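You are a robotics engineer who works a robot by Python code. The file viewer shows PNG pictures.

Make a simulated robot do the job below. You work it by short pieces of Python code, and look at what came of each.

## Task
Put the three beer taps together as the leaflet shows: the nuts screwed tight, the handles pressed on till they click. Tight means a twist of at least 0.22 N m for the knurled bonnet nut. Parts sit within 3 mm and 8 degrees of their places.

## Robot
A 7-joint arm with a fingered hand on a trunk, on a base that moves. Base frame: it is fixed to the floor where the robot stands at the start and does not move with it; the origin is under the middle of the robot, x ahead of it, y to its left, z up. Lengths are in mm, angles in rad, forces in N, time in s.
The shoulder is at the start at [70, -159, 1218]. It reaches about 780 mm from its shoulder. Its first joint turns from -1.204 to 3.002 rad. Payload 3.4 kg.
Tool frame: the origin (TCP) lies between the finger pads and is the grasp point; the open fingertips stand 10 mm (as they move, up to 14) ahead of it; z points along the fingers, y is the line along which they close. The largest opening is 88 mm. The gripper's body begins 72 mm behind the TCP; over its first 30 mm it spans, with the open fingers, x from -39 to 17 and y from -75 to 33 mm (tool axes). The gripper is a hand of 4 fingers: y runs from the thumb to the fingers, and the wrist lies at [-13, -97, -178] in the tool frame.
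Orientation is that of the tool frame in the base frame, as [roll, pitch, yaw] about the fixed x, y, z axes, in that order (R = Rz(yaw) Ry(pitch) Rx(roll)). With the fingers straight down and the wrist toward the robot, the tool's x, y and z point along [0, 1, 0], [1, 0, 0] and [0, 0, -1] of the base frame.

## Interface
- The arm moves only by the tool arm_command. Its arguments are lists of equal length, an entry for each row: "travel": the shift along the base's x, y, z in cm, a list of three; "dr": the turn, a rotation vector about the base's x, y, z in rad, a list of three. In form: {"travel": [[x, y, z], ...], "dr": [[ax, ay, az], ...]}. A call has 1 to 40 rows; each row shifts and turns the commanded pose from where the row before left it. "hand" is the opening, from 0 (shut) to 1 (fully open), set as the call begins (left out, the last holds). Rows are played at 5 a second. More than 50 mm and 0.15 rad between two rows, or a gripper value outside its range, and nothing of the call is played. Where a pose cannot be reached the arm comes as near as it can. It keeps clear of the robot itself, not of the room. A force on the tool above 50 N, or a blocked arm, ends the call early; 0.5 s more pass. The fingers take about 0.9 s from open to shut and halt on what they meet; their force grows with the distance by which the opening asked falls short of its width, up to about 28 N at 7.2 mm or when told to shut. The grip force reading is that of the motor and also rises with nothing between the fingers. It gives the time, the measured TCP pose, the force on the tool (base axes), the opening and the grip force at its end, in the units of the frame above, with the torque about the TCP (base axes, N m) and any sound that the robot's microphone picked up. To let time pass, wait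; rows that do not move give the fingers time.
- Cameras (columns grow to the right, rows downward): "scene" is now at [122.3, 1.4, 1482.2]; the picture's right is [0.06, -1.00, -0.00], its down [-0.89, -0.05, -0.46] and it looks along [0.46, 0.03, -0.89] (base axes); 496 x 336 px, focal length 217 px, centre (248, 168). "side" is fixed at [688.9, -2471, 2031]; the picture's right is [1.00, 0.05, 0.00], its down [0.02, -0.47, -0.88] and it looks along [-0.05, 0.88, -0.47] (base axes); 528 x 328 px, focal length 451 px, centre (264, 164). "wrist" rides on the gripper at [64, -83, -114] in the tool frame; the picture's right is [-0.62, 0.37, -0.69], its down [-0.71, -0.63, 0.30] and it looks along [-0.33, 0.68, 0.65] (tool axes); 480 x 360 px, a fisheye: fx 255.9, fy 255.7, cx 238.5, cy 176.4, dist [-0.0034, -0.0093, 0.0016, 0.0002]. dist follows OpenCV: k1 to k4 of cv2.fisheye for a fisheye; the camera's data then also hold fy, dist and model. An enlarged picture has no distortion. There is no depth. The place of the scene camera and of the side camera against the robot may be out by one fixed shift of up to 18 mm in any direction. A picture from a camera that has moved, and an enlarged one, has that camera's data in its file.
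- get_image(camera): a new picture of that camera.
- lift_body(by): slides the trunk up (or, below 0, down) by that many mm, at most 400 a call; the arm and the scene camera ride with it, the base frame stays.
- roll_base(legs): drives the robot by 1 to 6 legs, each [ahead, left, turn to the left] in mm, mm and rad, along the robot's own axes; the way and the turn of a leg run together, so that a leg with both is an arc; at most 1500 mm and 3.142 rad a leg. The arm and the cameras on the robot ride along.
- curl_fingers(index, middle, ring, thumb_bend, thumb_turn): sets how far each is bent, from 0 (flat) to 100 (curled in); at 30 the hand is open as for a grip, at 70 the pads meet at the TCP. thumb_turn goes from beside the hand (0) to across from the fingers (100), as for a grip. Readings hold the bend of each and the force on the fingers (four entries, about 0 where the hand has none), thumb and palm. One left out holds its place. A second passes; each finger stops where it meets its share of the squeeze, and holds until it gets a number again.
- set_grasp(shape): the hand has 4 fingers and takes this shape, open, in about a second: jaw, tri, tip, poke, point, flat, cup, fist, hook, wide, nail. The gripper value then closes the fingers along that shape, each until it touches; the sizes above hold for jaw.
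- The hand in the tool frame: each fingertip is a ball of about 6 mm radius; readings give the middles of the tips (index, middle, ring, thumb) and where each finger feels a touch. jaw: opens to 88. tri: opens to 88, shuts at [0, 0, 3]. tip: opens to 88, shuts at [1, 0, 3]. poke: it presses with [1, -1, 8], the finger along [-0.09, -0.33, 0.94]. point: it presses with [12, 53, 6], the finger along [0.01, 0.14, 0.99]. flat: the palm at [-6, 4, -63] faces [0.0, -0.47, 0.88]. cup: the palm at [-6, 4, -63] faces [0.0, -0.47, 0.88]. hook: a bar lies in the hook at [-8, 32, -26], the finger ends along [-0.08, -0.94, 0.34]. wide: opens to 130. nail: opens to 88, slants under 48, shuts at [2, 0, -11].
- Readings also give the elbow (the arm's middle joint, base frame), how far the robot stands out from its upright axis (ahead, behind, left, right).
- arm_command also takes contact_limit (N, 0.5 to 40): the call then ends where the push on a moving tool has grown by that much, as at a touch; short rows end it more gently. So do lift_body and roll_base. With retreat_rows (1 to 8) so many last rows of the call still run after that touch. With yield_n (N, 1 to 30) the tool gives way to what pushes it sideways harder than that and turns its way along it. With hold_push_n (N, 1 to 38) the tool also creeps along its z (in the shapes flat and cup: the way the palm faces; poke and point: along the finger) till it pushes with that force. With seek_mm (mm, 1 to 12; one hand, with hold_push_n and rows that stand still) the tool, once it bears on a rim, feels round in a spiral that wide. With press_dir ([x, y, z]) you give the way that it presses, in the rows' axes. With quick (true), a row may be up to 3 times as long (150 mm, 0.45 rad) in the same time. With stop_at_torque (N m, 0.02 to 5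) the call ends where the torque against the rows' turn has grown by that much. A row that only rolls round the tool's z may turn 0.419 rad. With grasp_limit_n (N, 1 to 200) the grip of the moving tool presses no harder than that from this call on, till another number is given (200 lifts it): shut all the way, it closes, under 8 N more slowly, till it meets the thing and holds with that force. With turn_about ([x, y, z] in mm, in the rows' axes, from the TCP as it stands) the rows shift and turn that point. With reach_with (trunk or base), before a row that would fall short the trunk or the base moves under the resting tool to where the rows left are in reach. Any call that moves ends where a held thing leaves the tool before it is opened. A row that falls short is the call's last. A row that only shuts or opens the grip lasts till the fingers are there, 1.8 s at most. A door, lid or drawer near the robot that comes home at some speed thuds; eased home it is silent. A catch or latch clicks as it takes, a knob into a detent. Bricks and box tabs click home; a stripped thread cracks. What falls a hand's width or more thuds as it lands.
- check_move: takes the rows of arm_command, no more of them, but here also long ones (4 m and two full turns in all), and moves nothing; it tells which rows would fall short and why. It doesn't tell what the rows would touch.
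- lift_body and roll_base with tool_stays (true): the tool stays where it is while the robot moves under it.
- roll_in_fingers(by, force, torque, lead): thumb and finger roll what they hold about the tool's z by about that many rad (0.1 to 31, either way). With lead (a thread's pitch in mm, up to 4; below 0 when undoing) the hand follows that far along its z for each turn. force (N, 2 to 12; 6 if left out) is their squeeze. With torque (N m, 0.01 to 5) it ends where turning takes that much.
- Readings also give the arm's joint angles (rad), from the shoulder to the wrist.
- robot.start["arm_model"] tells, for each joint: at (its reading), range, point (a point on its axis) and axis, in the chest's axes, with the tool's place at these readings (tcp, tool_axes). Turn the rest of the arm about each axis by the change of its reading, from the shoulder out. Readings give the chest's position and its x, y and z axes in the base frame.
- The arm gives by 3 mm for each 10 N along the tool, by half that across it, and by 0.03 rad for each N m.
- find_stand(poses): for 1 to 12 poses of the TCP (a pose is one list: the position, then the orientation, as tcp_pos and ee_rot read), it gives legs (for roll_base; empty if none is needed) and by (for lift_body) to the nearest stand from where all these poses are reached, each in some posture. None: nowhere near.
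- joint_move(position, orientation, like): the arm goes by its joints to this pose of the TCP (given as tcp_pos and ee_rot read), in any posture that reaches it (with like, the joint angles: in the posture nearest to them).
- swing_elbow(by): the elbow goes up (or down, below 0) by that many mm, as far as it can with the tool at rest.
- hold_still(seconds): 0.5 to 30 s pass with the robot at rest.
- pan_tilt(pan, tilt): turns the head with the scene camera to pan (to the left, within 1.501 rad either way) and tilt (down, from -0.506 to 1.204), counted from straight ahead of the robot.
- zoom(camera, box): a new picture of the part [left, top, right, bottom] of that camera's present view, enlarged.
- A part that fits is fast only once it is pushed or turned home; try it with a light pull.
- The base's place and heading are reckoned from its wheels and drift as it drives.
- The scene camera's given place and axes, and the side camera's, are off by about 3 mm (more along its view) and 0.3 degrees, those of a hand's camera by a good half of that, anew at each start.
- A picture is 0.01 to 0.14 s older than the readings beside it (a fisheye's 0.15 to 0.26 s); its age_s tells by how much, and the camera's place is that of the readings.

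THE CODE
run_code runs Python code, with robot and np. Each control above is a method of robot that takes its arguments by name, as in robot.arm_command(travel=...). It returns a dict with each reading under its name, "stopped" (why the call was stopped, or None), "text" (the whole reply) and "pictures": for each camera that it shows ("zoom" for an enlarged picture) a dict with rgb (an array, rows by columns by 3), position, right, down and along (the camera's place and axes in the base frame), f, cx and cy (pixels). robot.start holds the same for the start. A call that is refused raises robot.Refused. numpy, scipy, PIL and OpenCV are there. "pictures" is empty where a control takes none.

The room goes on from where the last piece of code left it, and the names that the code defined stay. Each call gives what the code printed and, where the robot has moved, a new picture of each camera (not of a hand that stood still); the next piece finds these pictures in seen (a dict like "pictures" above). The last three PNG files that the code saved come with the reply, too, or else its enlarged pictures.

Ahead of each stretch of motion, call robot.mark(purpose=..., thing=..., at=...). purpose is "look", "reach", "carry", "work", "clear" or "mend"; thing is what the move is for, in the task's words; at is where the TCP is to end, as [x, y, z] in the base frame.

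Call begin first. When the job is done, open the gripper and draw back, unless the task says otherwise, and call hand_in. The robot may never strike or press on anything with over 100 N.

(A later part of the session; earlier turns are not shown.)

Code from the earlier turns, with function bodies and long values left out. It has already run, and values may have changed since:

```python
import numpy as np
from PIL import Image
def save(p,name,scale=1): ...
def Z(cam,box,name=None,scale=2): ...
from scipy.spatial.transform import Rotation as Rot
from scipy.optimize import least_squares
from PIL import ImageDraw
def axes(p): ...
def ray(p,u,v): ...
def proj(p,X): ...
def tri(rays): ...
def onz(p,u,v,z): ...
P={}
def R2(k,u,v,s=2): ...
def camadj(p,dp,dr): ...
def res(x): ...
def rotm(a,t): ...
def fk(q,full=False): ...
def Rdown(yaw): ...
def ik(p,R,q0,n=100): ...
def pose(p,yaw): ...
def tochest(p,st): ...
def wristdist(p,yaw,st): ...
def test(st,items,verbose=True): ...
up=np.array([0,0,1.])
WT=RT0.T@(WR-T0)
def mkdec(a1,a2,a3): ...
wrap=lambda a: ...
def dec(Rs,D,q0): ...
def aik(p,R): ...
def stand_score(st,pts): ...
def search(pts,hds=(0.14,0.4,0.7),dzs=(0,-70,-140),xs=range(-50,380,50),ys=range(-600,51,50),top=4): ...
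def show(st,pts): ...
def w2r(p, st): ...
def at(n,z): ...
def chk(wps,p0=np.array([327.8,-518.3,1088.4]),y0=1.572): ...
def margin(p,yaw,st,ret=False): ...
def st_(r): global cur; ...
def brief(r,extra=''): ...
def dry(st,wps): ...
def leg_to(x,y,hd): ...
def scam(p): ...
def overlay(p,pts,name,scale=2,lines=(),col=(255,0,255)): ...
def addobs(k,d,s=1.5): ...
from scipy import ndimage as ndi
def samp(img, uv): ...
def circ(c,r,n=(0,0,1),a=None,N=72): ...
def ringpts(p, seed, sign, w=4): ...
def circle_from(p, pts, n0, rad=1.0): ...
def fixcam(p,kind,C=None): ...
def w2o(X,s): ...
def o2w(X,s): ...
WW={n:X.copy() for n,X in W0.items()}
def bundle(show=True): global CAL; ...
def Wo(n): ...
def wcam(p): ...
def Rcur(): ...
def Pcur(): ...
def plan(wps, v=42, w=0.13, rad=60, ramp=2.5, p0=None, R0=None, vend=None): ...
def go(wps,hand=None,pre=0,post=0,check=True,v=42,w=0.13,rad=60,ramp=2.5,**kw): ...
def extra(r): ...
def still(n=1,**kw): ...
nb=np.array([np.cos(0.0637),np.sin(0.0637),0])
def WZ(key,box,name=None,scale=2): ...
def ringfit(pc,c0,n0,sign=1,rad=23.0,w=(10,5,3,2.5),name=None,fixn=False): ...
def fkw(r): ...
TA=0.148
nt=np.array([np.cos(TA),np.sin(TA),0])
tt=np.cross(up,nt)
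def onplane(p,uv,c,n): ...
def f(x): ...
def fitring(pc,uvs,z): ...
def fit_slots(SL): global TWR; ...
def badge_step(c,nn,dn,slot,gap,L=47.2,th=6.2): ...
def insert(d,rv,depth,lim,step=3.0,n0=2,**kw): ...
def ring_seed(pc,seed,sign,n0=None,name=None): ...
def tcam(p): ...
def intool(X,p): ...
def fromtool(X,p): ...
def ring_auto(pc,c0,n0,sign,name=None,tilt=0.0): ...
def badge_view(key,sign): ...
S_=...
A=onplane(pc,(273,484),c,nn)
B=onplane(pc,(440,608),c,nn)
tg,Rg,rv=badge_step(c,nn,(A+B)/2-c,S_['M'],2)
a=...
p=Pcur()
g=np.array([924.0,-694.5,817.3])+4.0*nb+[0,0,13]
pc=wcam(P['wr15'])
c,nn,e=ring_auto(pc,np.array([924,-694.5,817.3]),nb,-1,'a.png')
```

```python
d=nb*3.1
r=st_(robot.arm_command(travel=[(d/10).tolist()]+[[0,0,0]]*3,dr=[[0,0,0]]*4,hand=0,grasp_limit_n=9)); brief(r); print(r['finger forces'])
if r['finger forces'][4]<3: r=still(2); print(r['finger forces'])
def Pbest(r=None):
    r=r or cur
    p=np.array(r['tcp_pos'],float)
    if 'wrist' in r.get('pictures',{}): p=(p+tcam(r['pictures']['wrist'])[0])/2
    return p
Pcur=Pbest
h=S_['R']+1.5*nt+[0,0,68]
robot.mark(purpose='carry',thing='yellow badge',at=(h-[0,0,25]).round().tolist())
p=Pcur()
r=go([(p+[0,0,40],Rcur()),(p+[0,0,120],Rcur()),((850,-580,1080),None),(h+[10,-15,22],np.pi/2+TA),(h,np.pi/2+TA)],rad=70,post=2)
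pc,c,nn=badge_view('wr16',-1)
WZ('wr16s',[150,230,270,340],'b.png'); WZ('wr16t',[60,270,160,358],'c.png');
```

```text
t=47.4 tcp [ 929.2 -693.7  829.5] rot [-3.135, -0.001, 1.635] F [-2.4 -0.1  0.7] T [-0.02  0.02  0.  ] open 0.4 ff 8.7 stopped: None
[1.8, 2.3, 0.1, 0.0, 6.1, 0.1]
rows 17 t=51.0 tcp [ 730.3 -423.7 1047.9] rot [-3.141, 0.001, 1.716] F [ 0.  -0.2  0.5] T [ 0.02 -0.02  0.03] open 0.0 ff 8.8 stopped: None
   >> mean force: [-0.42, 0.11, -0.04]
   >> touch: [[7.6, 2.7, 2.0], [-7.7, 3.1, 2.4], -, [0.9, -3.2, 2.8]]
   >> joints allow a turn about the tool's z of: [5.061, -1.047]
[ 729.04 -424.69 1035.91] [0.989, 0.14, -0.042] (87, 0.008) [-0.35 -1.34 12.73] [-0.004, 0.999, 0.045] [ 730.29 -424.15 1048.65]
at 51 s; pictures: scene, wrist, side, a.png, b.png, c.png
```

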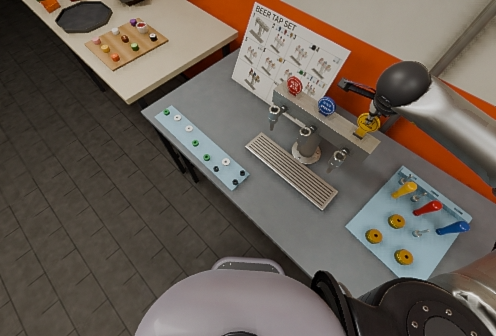

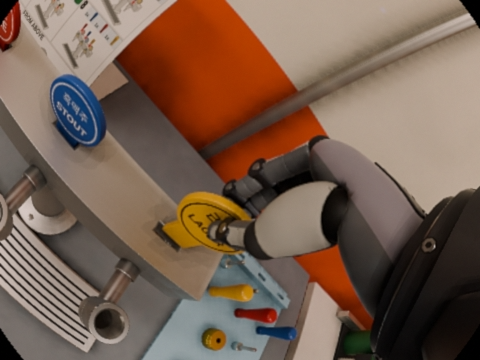

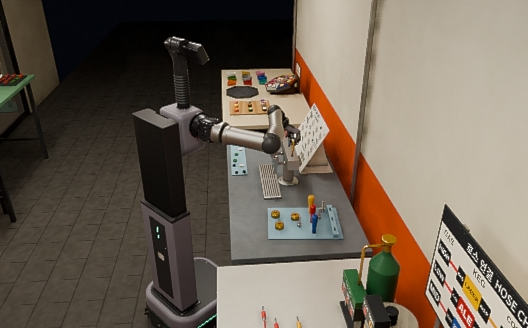

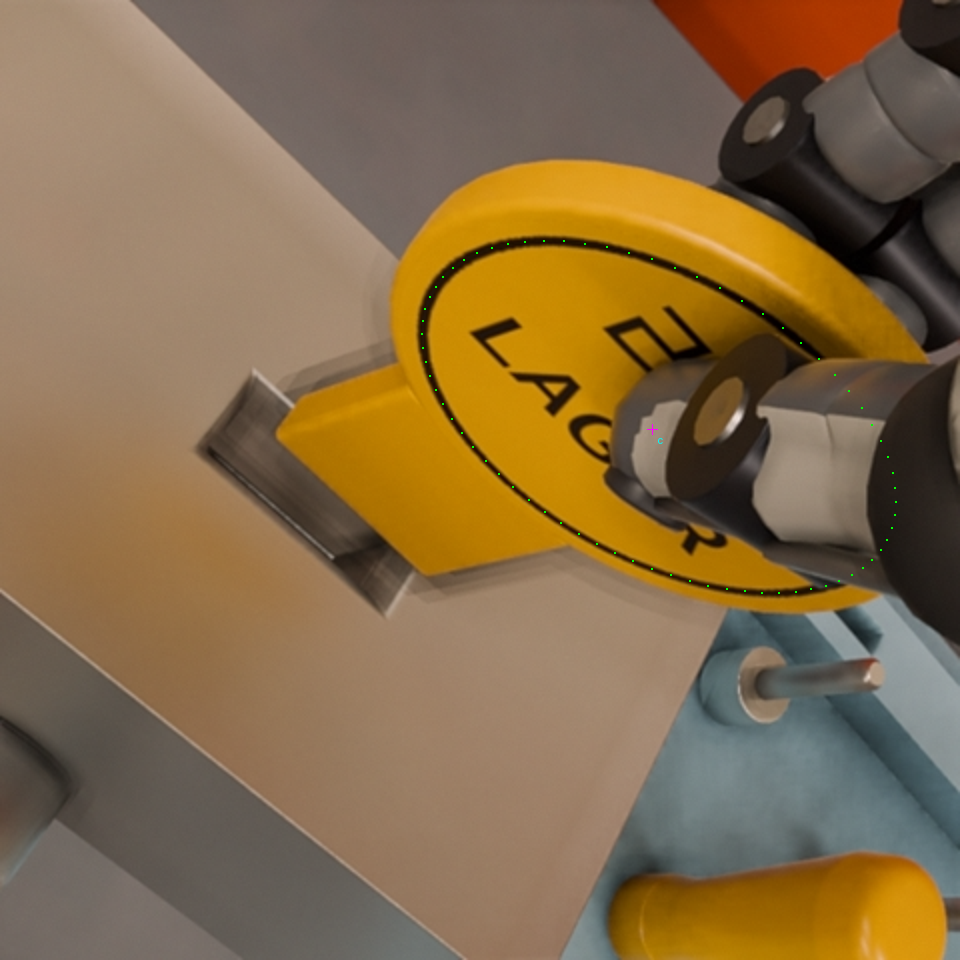

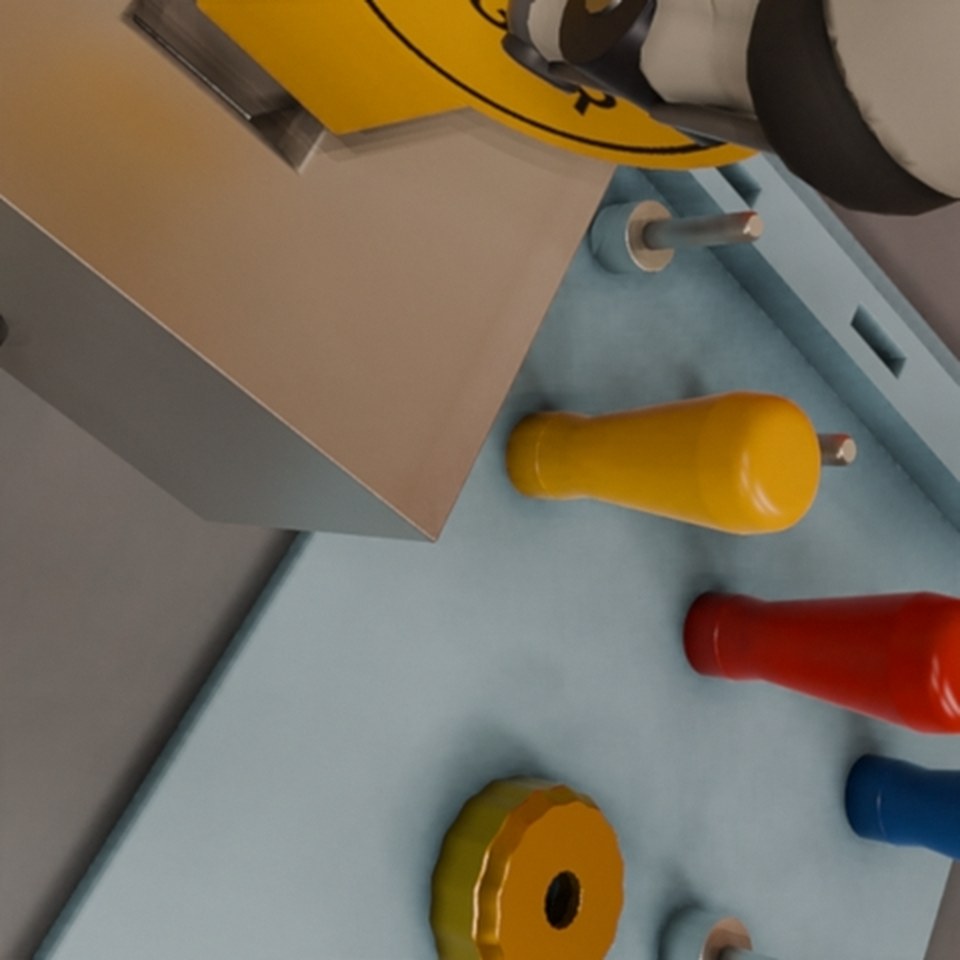

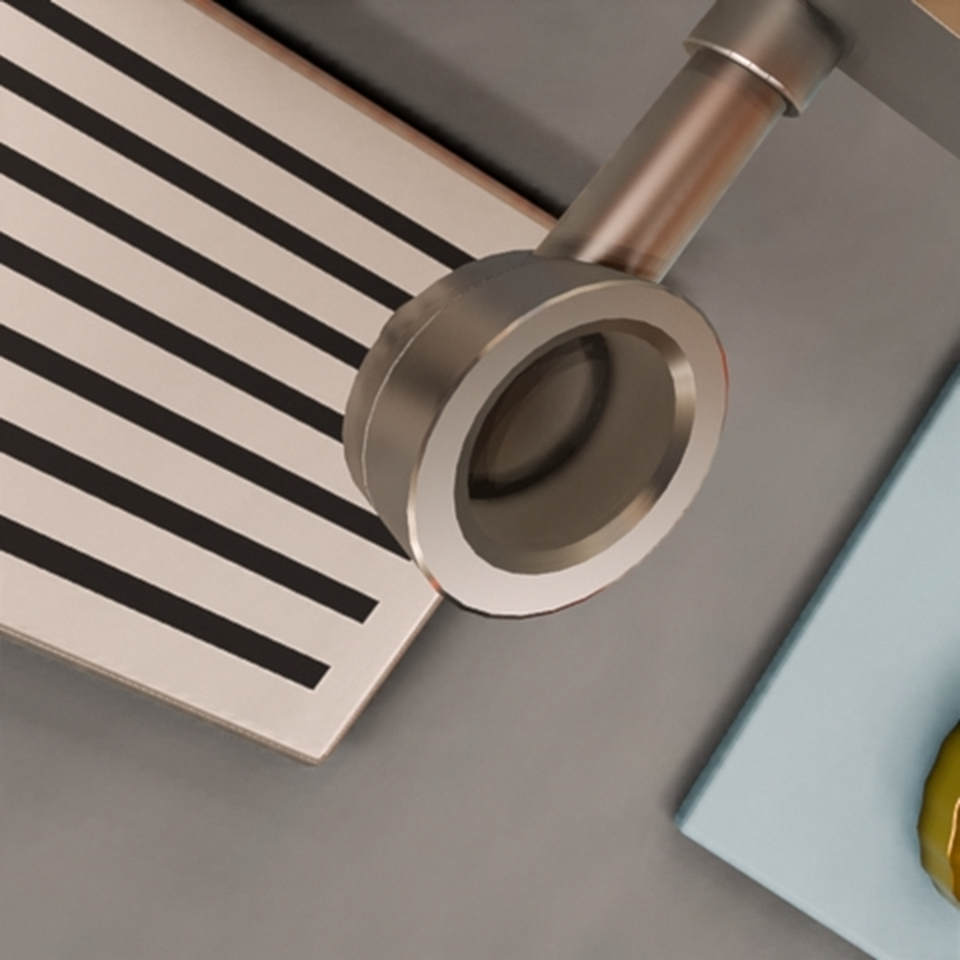

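```python
TAPUV={'wr16t':[(455,490),(468,430),(510,370),(570,329),(627,318),(679,345),(695,400),(683,467),(642,524),(582,564),(527,574),(476,548)]}
for z in (977,978,979,980):
    a=onz(pc,195/2,448/2,z);d=onz(pc,254/2,367/2,z);b=onz(pc,388/2,618/2,z); sc_=(b+d)/2
    t_,e=fitring(wcam(P['wr16t']),TAPUV['wr16t'],z-5.7); cf=onz(wcam(P['wr16s']),436/2,541/2,z)
    print(z,sc_,np.linalg.norm(a-b).round(2),'tap',t_,((t_[:2]-sc_[:2])@nt[:2]).round(2),'corner',((cf-sc_)@nt).round(2),((cf-sc_)@tt).round(2))
A=onplane(pc,(277,436),c,nn);B=onplane(pc,(424,576),c,nn); print('tab',A,B,np.linalg.norm(A-B),(A+B)/2-c)
```

```text
977 [ 730.86 -423.32  977.  ] 29.53 tap [ 645.75 -436.55   12.29] -86.13 corner -28.11 -55.3
978 [ 730.36 -423.03  978.  ] 29.37 tap [ 645.72 -436.2    12.22] -85.66 corner -27.96 -55.0
979 [ 729.86 -422.74  979.  ] 29.21 tap [ 645.68 -435.85   12.16] -85.2 corner -27.8 -54.71
980 [ 729.37 -422.46  980.  ] 29.05 tap [ 645.64 -435.5    12.09] -84.73 corner -27.65 -54.41
tab [ 725.27 -412.26  988.77] [ 728.43 -434.99  987.72] 22.981524024160894 [ -2.19   1.07 -47.67]
at 51 s; pictures: none, as the robot has not moved
```

```python
tg,Rg,rv=badge_step(c,nn,(A+B)/2-c,np.array([730.36,-423.03,978.0]),2); print(tg-Pcur(),rv)
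r=insert(tg-Pcur(),rv,24,5,n0=3)
WZ('wr17',[135,170,255,290]); pc=wcam(P['wr17']); c,nn,e=ring_auto(pc,fromtool([0,-2,12],P['wr17']),nt,-1,'a.png'); print(c,nn.round(3).tolist(),e)
```

```text
[-2.37  1.49 -8.7 ] [-0.02 -0.05  0.01]
 t=53.9 tcp [ 727.9 -421.9 1023.1] rot [3.1, 0.032, 1.725] F [ 0.1  0.4 -0.3] T [-0.01 -0.01  0.04] open 0.0 ff 9.7 stopped: stopped in row 11: the force on the tool changed by as much as was asked; the commanded pose now lies on the row's line, as far along as the tool got
   >> touch: [[7.2, 3.7, 2.9], [-7.0, 3.3, 3.1], -, [0.0, -3.5, 2.9]]
   >> joints allow a turn about the tool's z of: [4.887, -1.047]
   >> stopped in row 11: the force on the tool changed by as much as was asked; the commanded pose now lies on the row's line, as far along as the tool got
sank past the lead-in 16.1
[ 725.69 -422.5  1009.67] [0.99, 0.143, 0.006] (88, 0.01)
at 54 s; pictures: scene, wrist, side, a.png
```

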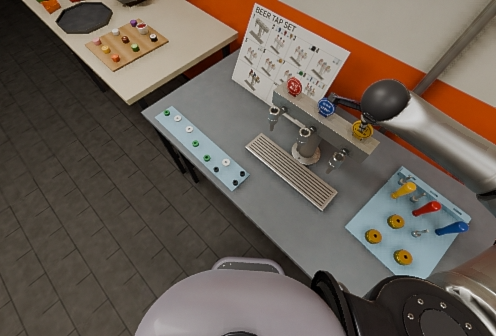

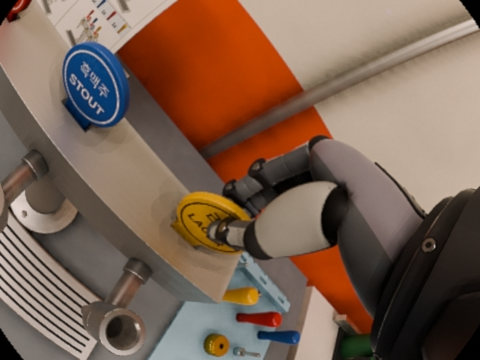

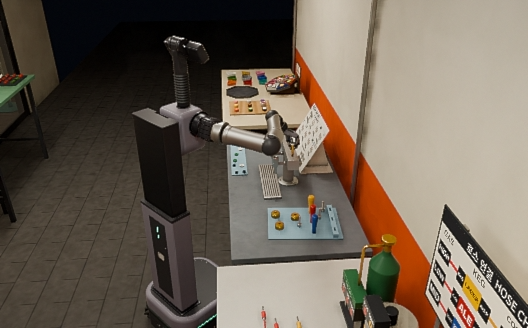

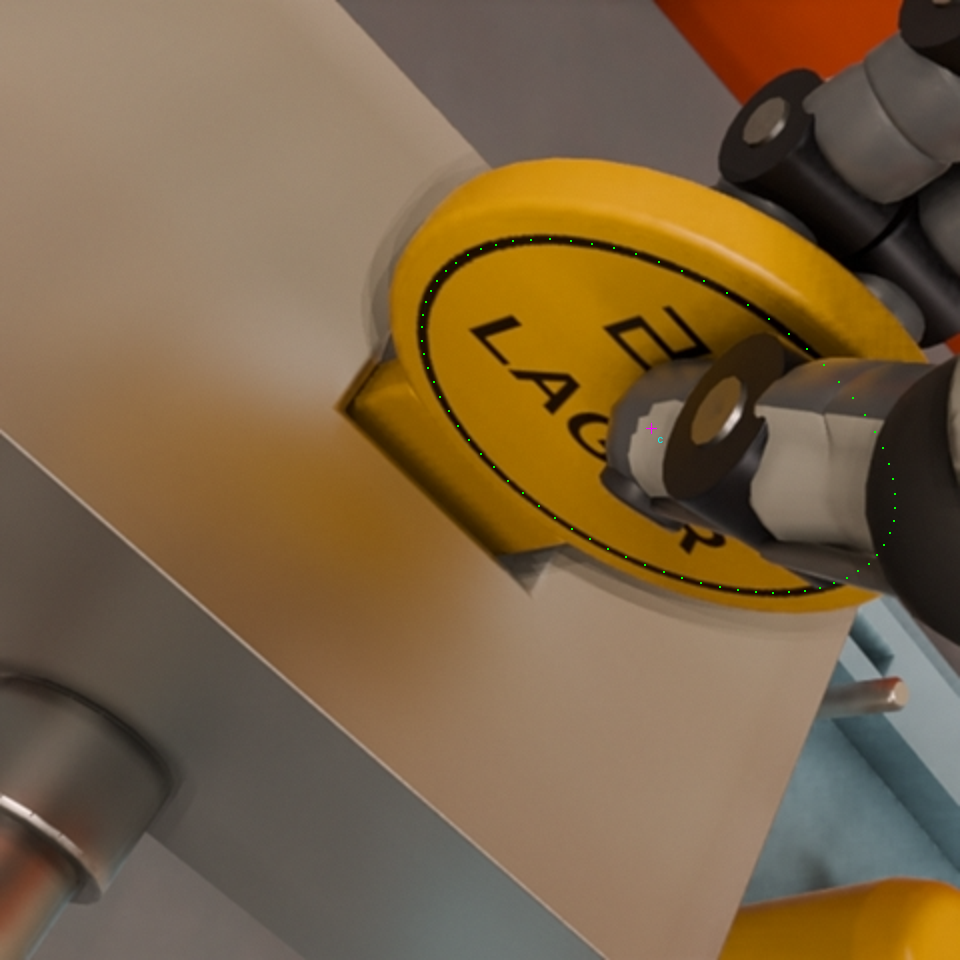

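```python
robot.mark(purpose='clear',thing='yellow badge',at=Pcur().round().tolist())
r=still(1,hand=0.3)
p=Pcur(); ZM=765.3
g=np.r_[Wo('k3')[:2],ZM+12]
robot.mark(purpose='reach',thing='black seal',at=g.round().tolist())
r=go([(p+[0,0,55],Rcur()),((560,-310,1050),None),(g+[0,0,110],2.4),(g+[0,0,24],2.4)],rad=70,post=2,hand=0.41)
print(r['joint angles'],r['fingertips'])
WZ('wr18',[140,180,250,290]); pc=wcam(P['wr18'])
k=Wo('k3'); overlay(pc,{},'a.png',lines=[circ(k-[0,0,1.7],9.5),circ(k-[0,0,14.7],9.5),circ(k-[0,0,1.7],4)])
```

```text
t=56.0 tcp [ 728.4 -421.4 1022.8] rot [3.097, 0.033, 1.723] F [-0.5 -0.6  0.4] T [0.02 0.02 0.  ] open 26.1 ff 0.1 stopped: None
   >> mean force: [0.19, -0.15, -0.13]
   >> joints allow a turn about the tool's z of: [4.887, -1.047]
rows 17 t=59.4 tcp [ 458.3 -238.8  801. ] rot [-3.138, -0.004, 2.401] F [-0.2  0.9 -0.1] T [0.04 0.02 0.01] open 35.4 ff 0.1 stopped: None
   >> mean force: [0.03, 0.34, -0.33]
   >> joints allow a turn about the tool's z of: [2.094, -1.047]
[0.969, 0.403, 1.461, 1.703, 0.293, 1.3, -1.52] [[6.7, 24.1, 2.8], [-6.9, 23.5, 3.0], [-21.2, -5.5, -46.8], [-0.6, -25.3, 3.7]]
at 59 s; pictures: scene, wrist, side, a.png
```

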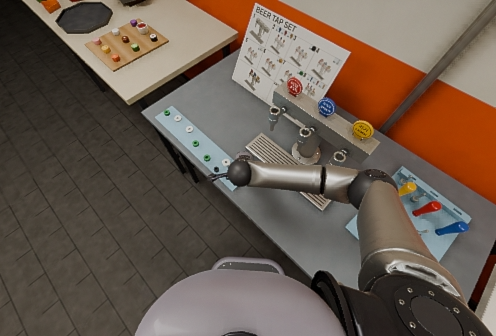

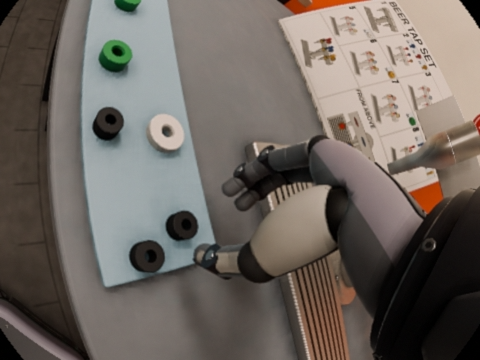

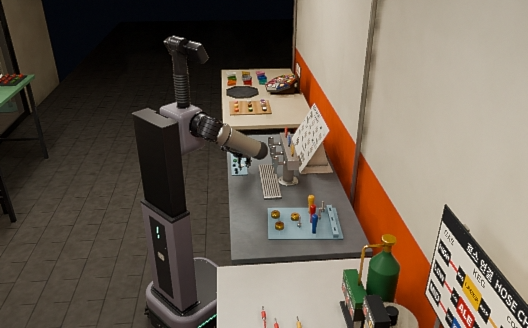

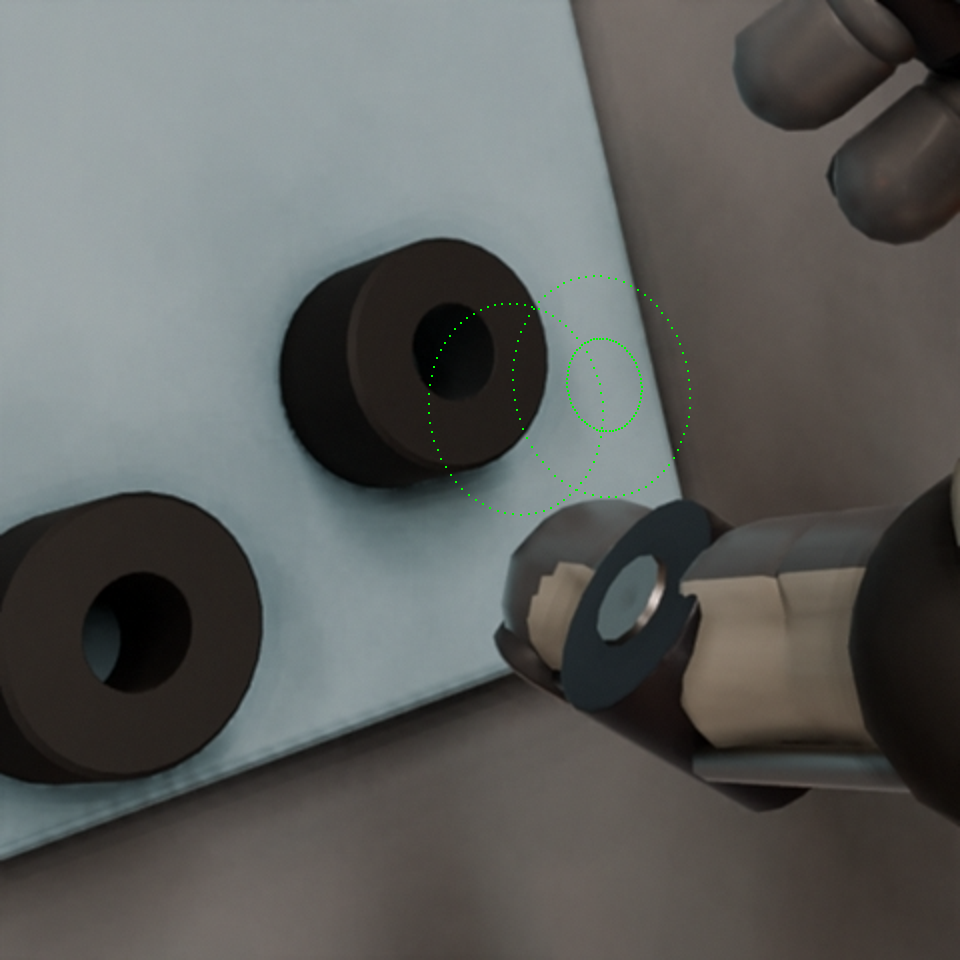

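```python
WZ('wr18b',[85,20,205,160],'a.png'); WZ('wr18c',[90,200,220,295],'b.png')
overlay(wcam(cur['pictures']['wrist']),{n:Wo(n) for n in WW},'c.png')
print(cur['text']); print(tcam(P['wr18'])[0])
```

```text
Traceback (most recent call last):
  File "code51", line 3, in <module>
    overlay(wcam(cur['pictures']['wrist']),{n:Wo(n) for n in WW},'c.png')
                 ~~~~~~~~~~~~~~~^^^^^^^^^
KeyError: 'wrist'
at 59 s; pictures: a.png, b.png
```

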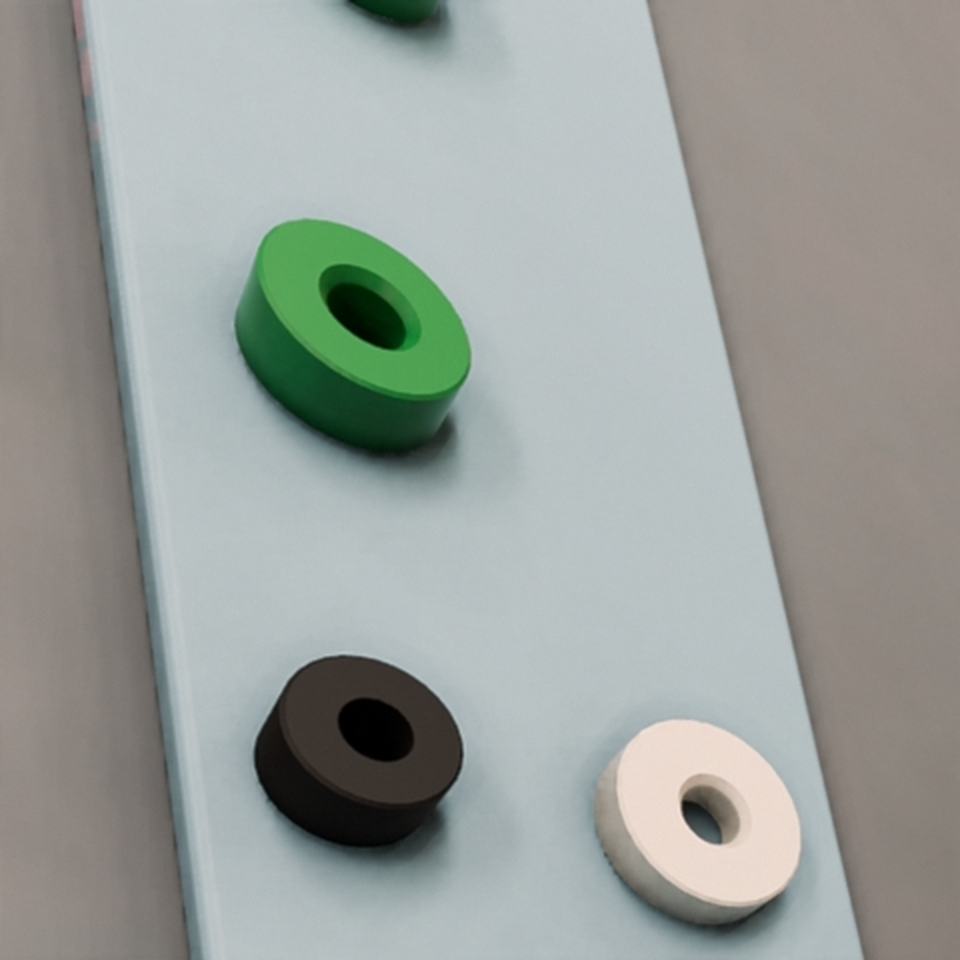

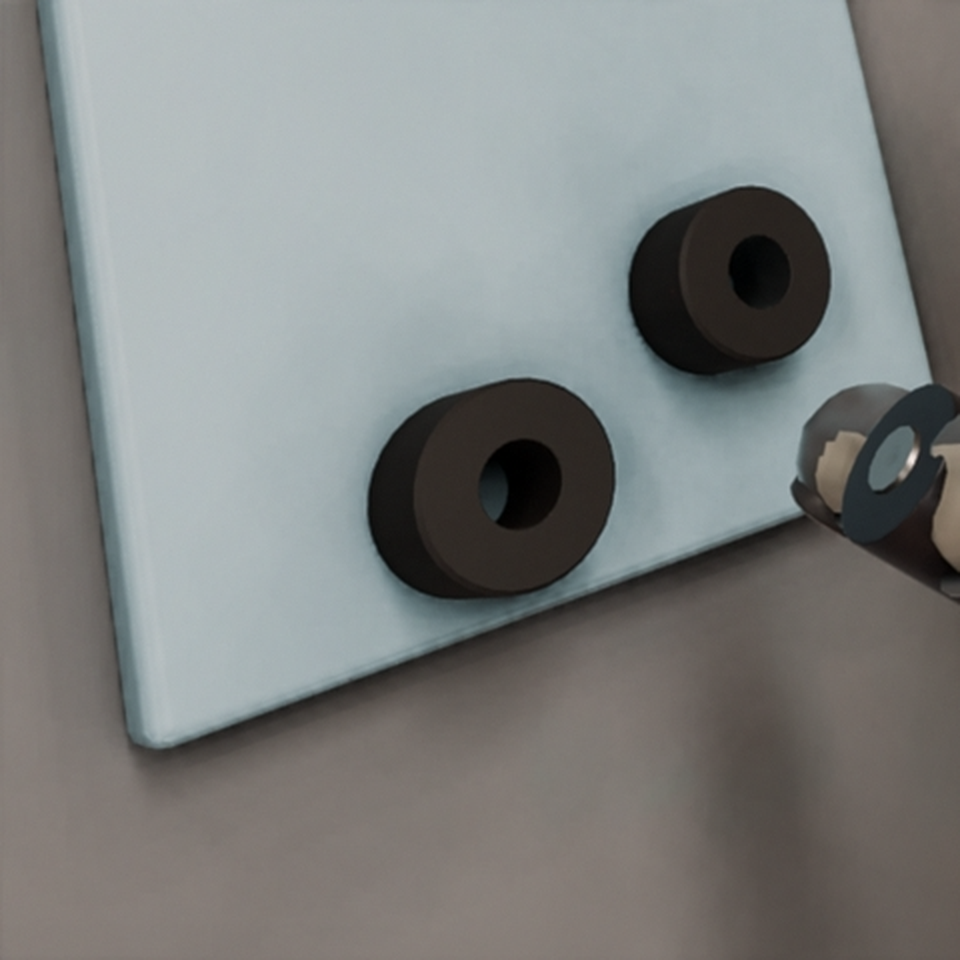

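```python
ob=[('k3','wr18',(454,351)),('k2','wr18c',(521,484)),('k1','wr18b',(375,729)),('w3','wr18b',(715,811)),('g3','wr18b',(369,307))]
def pnp(ob,rot=0.01):
    def f(x): return np.r_[np.concatenate([(proj(camadj(wcam(P[k]),x[:3],x[3:]),Wo(n))*2-uv)/2 for n,k,uv in ob]),x[3:]/rot]
    s=least_squares(f,np.zeros(6),x_scale='jac'); print('camera true minus read',s.x[:3],s.x[3:]*1e3,s.fun.round(1))
pnp(ob); pnp(ob,0.001)
print(cur['text']); print(tcam(P['wr18'])[0],fkw(cur)[0])
for n,k,uv in ob: print(n,onz(wcam(P[k]),uv[0]/2,uv[1]/2,Wo(n)[2])-Wo(n))
pS=Z('scene',[180,130,280,210]); overlay(fixcam(pS,'sc'),{**{n:Wo(n) for n in WW},'cam':P['wr18']['position'],'wr':Pcur()+Rcur().apply(WT)},'a.png')
```

```text
camera true minus read [-24.78  16.67  10.23] [ -96.36 -130.67  -50.82] [ 17.5  12.5 -11.3 -17.7   3.2   7.9 -15.9   1.8   0.6  -4.8  -9.6 -13.1  -5.1]
camera true minus read [-0.61 -2.02 13.04] [-6.49 -4.78  1.73] [ 35.   11.8 -19.6 -22.3  -7.4   2.2 -13.8  -0.9  -4.4  11.4  -6.5  -4.8   1.7]
time_s: 59.4
tcp_pos: [458.3, -238.8, 801.0]
ee_rot: [-3.138, -0.004, 2.401]
contact_force: [-0.2, 0.9, -0.1]
mean force: [0.03, 0.34, -0.33]
wrist_torque: [0.04, 0.02, 0.01]
opening: 35.4
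finger_force: 0.1
shape: tri
bend: [54.0, 53.0, 95.0, 54.0, 100.0]
finger forces: [0.1, 0.0, 0.1, 0.1, 0.0, 0.1]
fingertips: [[6.7, 24.1, 2.8], [-6.9, 23.5, 3.0], [-21.2, -5.5, -46.8], [-0.6, -25.3, 3.7]]
joint angles: [0.969, 0.403, 1.461, 1.703, 0.293, 1.3, -1.52]
elbow: [565.4, -545.0, 1062.5]
joints allow a turn about the tool's z of: [2.094, -1.047]
trunk travel left (down, up): [-843.0, -3.0]
robot x, y, heading: [193.5, -614.9, 0.87]
stands out: [509.0, 229.0, 255.0, 303.0]
chest position: [196.4, -612.4, 1218.5]
chest axes: [[0.6463, 0.7631, -0.0006], [-0.7631, 0.6463, 0.0007], [0.0009, 0.0, 1.0]]
head pan, tilt: [0.056, 1.091]
[ 458.53 -238.91  800.93] [ 458.65 -238.77  800.09]
k3 [-16.17   3.21   0.  ]
k2 [-2.4 -2.   0. ]
k1 [-1.9  -3.74  0.  ]
w3 [-2.94 -4.22  0.  ]
g3 [-2.15 -5.39  0.  ]
at 59 s; pictures: a.png
```

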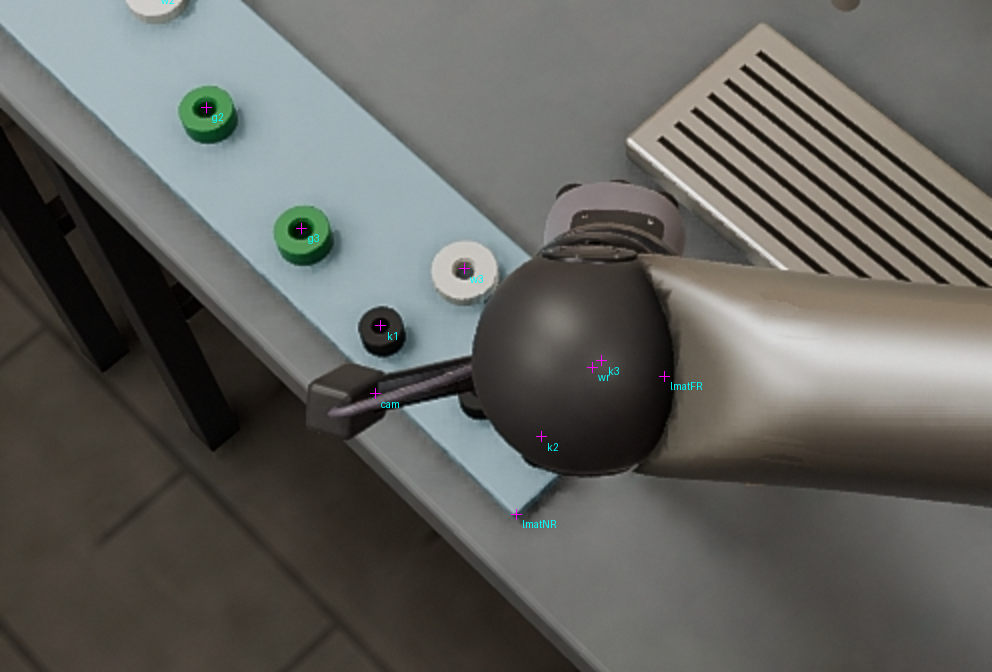

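```python
r=st_(robot.hold_still(seconds=0.5)); brief(r)
WZ('wr19',[125,190,225,290],'a.png'); WZ('wr19b',[85,20,205,160],'b.png');
```

```text
t=59.9 tcp [ 458.2 -238.7  801.2] rot [-3.14, -0.004, 2.401] F [ 0.5  0.5 -0.1] T [-0.02 -0.01 -0.01] open 35.4 ff 0.0 stopped: None
at 60 s; pictures: scene, wrist, side, a.png, b.png
```

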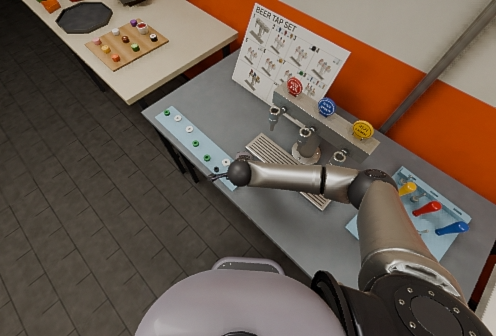

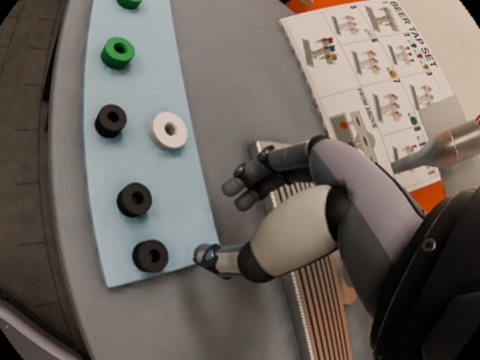

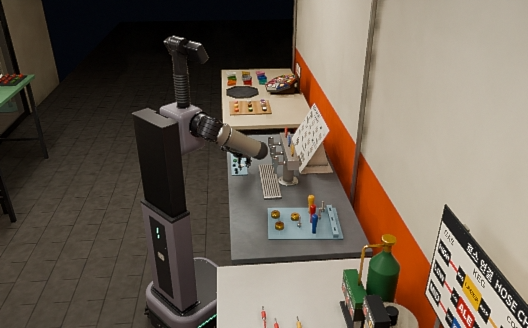

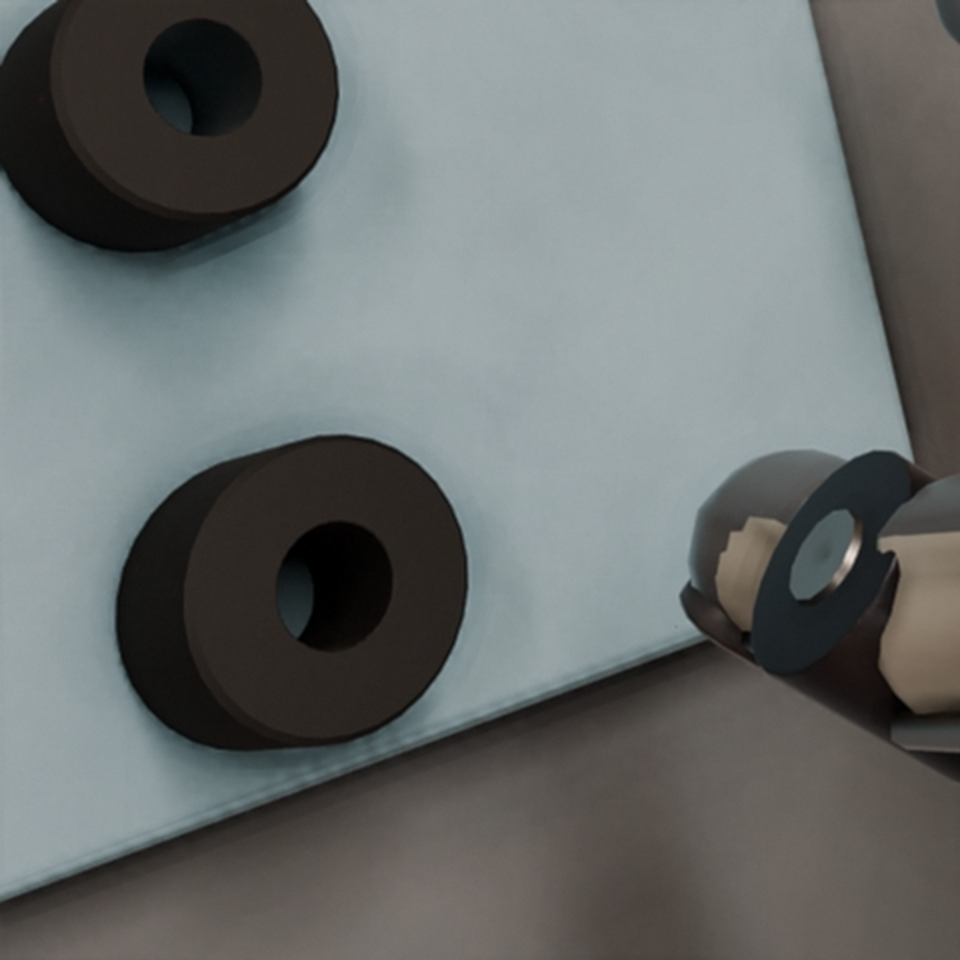

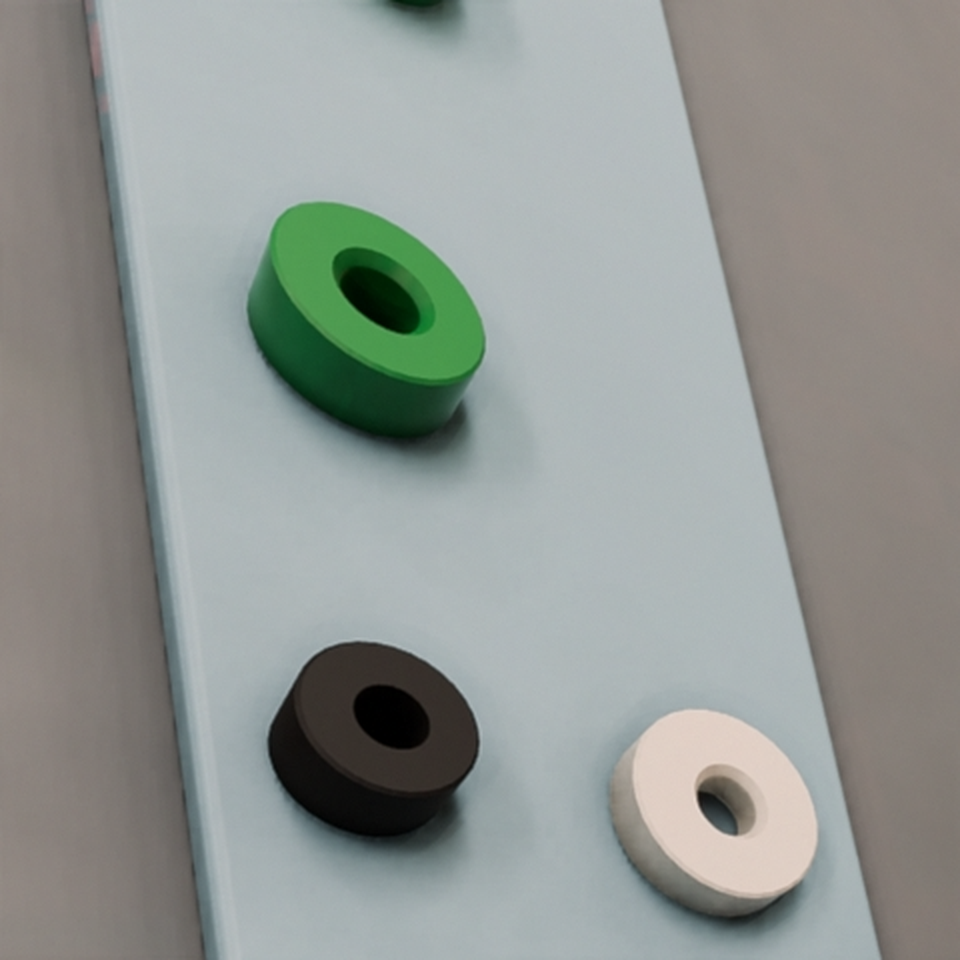

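```python
print(onz(wcam(P['wr19']),203/2,77/2,779))
r=st_(robot.hold_still(seconds=0.8)); brief(r)
WZ('wr20',[85,160,205,290],'a.png'); WZ('wr20b',[85,20,205,160]);
```

```text
[ 411.42 -219.41  779.  ]
 t=60.7 tcp [ 458.4 -238.7  801.3] rot [-3.14, -0.004, 2.401] F [ 0.1  0.3 -0.2] T [ 0.02  0.   -0.02] open 35.4 ff 0.0 stopped: None
at 61 s; pictures: scene, wrist, side, a.png
```

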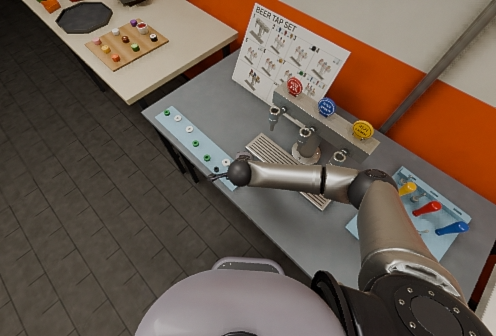

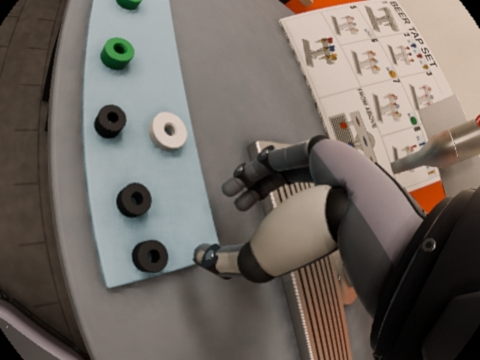

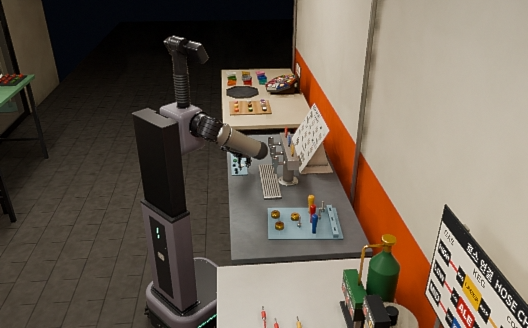

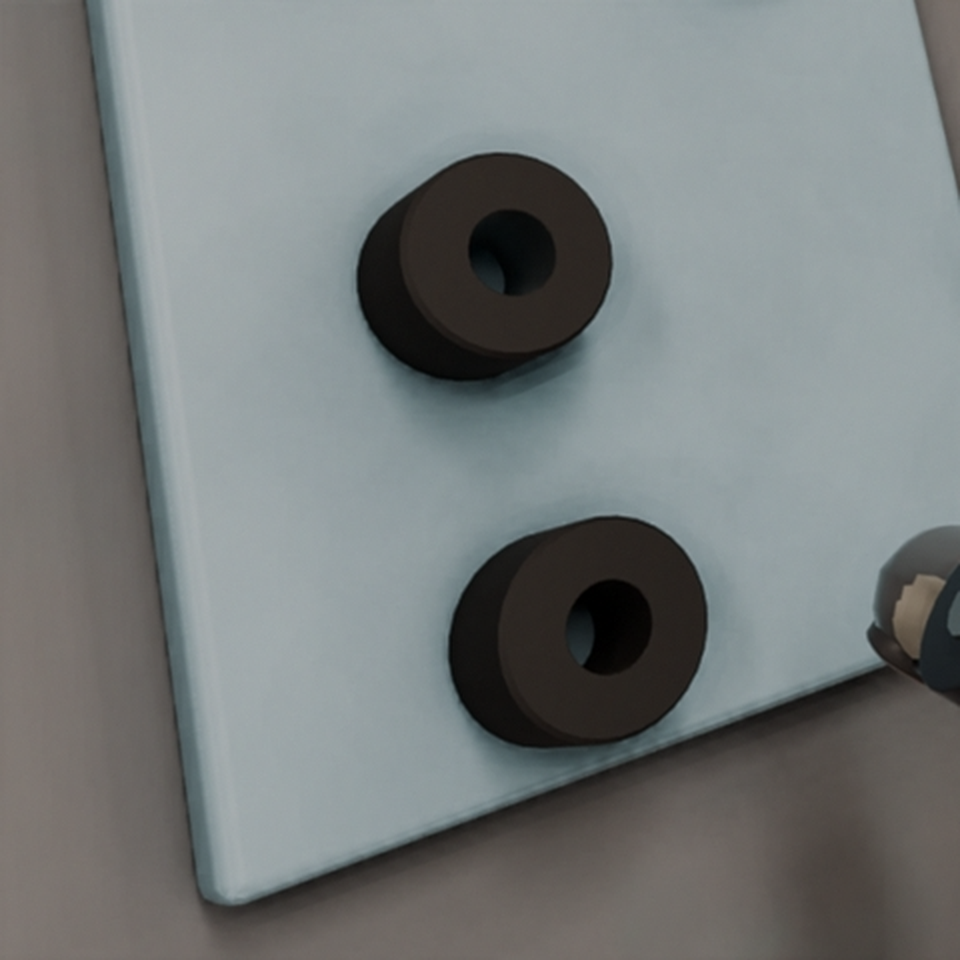

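```python
from scipy.spatial import ConvexHull
def axis_of(t): return Rot.from_rotvec([t[0],t[1],0]).apply(up)
def curves(pc,c,ax,M,N=96):
    # M: dict(hull=[(r,z),..], rings=[(r,z,mode)], ) -> list of (r,z,angle) samples with image normals
    out=[]; a=np.linspace(0,2*np.pi,N,endpoint=False); o=np.array(pc['position'])
    def pt(r,z,ang): return circ(c+ax*z,r,ax,a=ang)
    for hull in M.get('hulls',[]):
        idx=[(j,i) for j in range(len(hull)) for i in range(N)]; q=np.vstack([proj(pc,pt(r,z,a)) for r,z in hull]); hv=ConvexHull(q).vertices
        for u,v in zip(hv,np.roll(hv,-1)):
            d=q[v]-q[u]; L=np.linalg.norm(d); n=np.array([d[1],-d[0]])/(L+1e-9); m=max(1,int(L/4))
            for s in (np.arange(m)+.5)/m: out.append((('h',id(hull)),hull[idx[u][0]],a[idx[u][1]],hull[idx[v][0]],a[idx[v][1]],s,n))
    for rg in M.get('rings',[]):
        r,z,mode=rg; X=pt(r,z,a); q=proj(pc,X); rad=(X-(c+ax*z))/r; toc=o-X; toc-=np.outer(toc@ax,ax); cs=(rad*toc).sum(1)/np.linalg.norm(toc,axis=1)
        for i in range(N):
            if (mode=='near' and cs[i]<0.1) or (mode=='far' and cs[i]>-0.1): continue
            d=q[(i+1)%N]-q[i-1]; out.append((('r',r),(r,z),a[i],(r,z),a[i],0,np.array([d[1],-d[0]])/np.linalg.norm(d)))
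    return out
def revfit(pc,c0,M,tilt0=(0,0),w=(14,8,4,2.5),st=0.1,sz=None,name=None,mask=None,scale=False,thr=2.0,keep=None,ret=False):
    img=ndi.gaussian_filter(pc['rgb'].astype(float),(0.8,0.8,0)); img=np.sqrt(img)*16; H,Wd=img.shape[:2]
    x=np.r_[c0,tilt0,0.]; c0=np.array(c0,float)
    for ww in w:
        S=curves(pc,x[:3],axis_of(x[3:5]),M)
        RA=np.array([s[1] for s in S]);AA=np.array([s[2] for s in S]);RB=np.array([s[3] for s in S]);AB=np.array([s[4] for s in S]);ss=np.array([s[5] for s in S])[:,None];nn=np.array([s[6] for s in S])
        loc=lambda R_,A_:np.c_[R_[:,0]*np.cos(A_),R_[:,0]*np.sin(A_),R_[:,1]]
        Lp=loc(RA,AA)*(1-ss)+loc(RB,AB)*ss
        def pr(x,L): return proj(pc,x[:3]+Rot.from_rotvec([x[3],x[4],0]).apply(L*(1+x[5])))
        q=pr(x,Lp); s=np.arange(-ww,ww+.01,0.25)
        v=samp(img,q[:,None]+nn[:,None]*(s+.6)[None,:,None])-samp(img,q[:,None]+nn[:,None]*(s-.6)[None,:,None]); v=np.linalg.norm(v,axis=2)
        vs=v*(1-0.3*(s/ww)**2); i=vs.argmax(1); pk=v[np.arange(len(v)),i]
        vv=np.maximum(v-0.6*pk[:,None],0)*(np.abs(s[None]-s[i][:,None])<1.6); so=(vv*s).sum(1)/(vv.sum(1)+1e-9)
        ok=(pk>thr)&(i>0)&(i<len(s)-1)&(q.min(1)>3)&(q[:,0]<Wd-3)&(q[:,1]<H-3)
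        if mask is not None: ok&=~mask[np.clip(q[:,1].astype(int),0,H-1),np.clip(q[:,0].astype(int),0,Wd-1)]
        if keep is not None: ok&=keep(Lp)
        tq=(q+nn*so[:,None])[ok]; n2=nn[ok]; L2=Lp[ok]; sg=max(0.35,ww/8)
        def f(x): return np.r_[((pr(x,L2)-tq)*n2).sum(1)/sg,(x[3:5]-tilt0)/st*3,x[5]/(0.1 if scale else 1e-5),(x[2]-c0[2])/(sz or 20)*3]
        def rho(z):
            m=np.arange(len(z))<len(tq); return np.array([np.where(m,np.log1p(z),z),np.where(m,1/(1+z),1),np.where(m,-1/(1+z)**2,0)])
        sol=least_squares(f,x,loss=rho,x_scale=[1,1,1,.01,.01,.01 if scale else 1e-5]); x=sol.x
    e=sol.fun[:len(tq)]*sg; inl=np.abs(e)<0.8
    if name:
        im=Image.fromarray((255*(pc['rgb']/255.)**0.7).astype(np.uint8)).resize((Wd*2,H*2),Image.BICUBIC); d=ImageDraw.Draw(im)
        for u,v in pr(x,Lp)*2: d.point([u,v],fill=(0,255,255))
        for (u,v),g in zip(tq*2,inl): d.ellipse([u-1,v-1,u+1,v+1],fill=(0,255,0) if g else (255,0,0))
        im.save(name)
    info='inl %d/%d rms %.2f scale %.4f'%(inl.sum(),len(Lp),e[inl].std(),1+x[5])
    if ret: return x,(L2[inl],tq[inl],n2[inl])
    return x[:3],x[3:5],info
ob=[('k2','wr20',(609,627)),('k1','wr19b',(392,717)),('w3','wr19b',(732,801)),('g3','wr19b',(383,290))]
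pnp(ob,0.002)
pc=wcam(P['wr20'])
for h in (11,12,13):
  for r0 in (9.8,):
    M=dict(hulls=[[(r0,0),(r0,h-0.5),(r0-0.5,h)]],rings=[(4.0,h,'all')])
    for n,uv in (('k2',(609,627)),('k3',(512,252))):
        c0=onz(pc,uv[0]/2,uv[1]/2,779.5)-[0,0,h]
        print(h,n,*revfit(pc,c0,M,st=0.001,sz=0.001,scale=True,name='a.png' if h==12 and n=='k3' else None))
```

```text
camera true minus read [ 0.52  1.94 -0.7 ] [-0.08 -0.15 -0.27] [ 0.3  0.2 -0.9  0.1 -0.3 -0.7  0.9  0.3 -0.  -0.1 -0.1]
11 k2 [ 419.02 -253.33  768.5 ] [-0.  0.] inl 204/204 rms 0.25 scale 0.9889
11 k3 [ 411.24 -219.63  768.5 ] [-0.  0.] inl 204/204 rms 0.29 scale 0.9897
12 k2 [ 419.16 -253.33  767.5 ] [-0. -0.] inl 197/205 rms 0.28 scale 0.9814
12 k3 [ 411.37 -219.55  767.5 ] [ 0. -0.] inl 197/206 rms 0.27 scale 0.9810
13 k2 [ 419.11 -253.33  766.5 ] [-0. -0.] inl 166/206 rms 0.23 scale 0.9841
13 k3 [ 411.33 -219.57  766.5 ] [ 0. -0.] inl 169/206 rms 0.24 scale 0.9839
at 61 s; pictures: a.png
```

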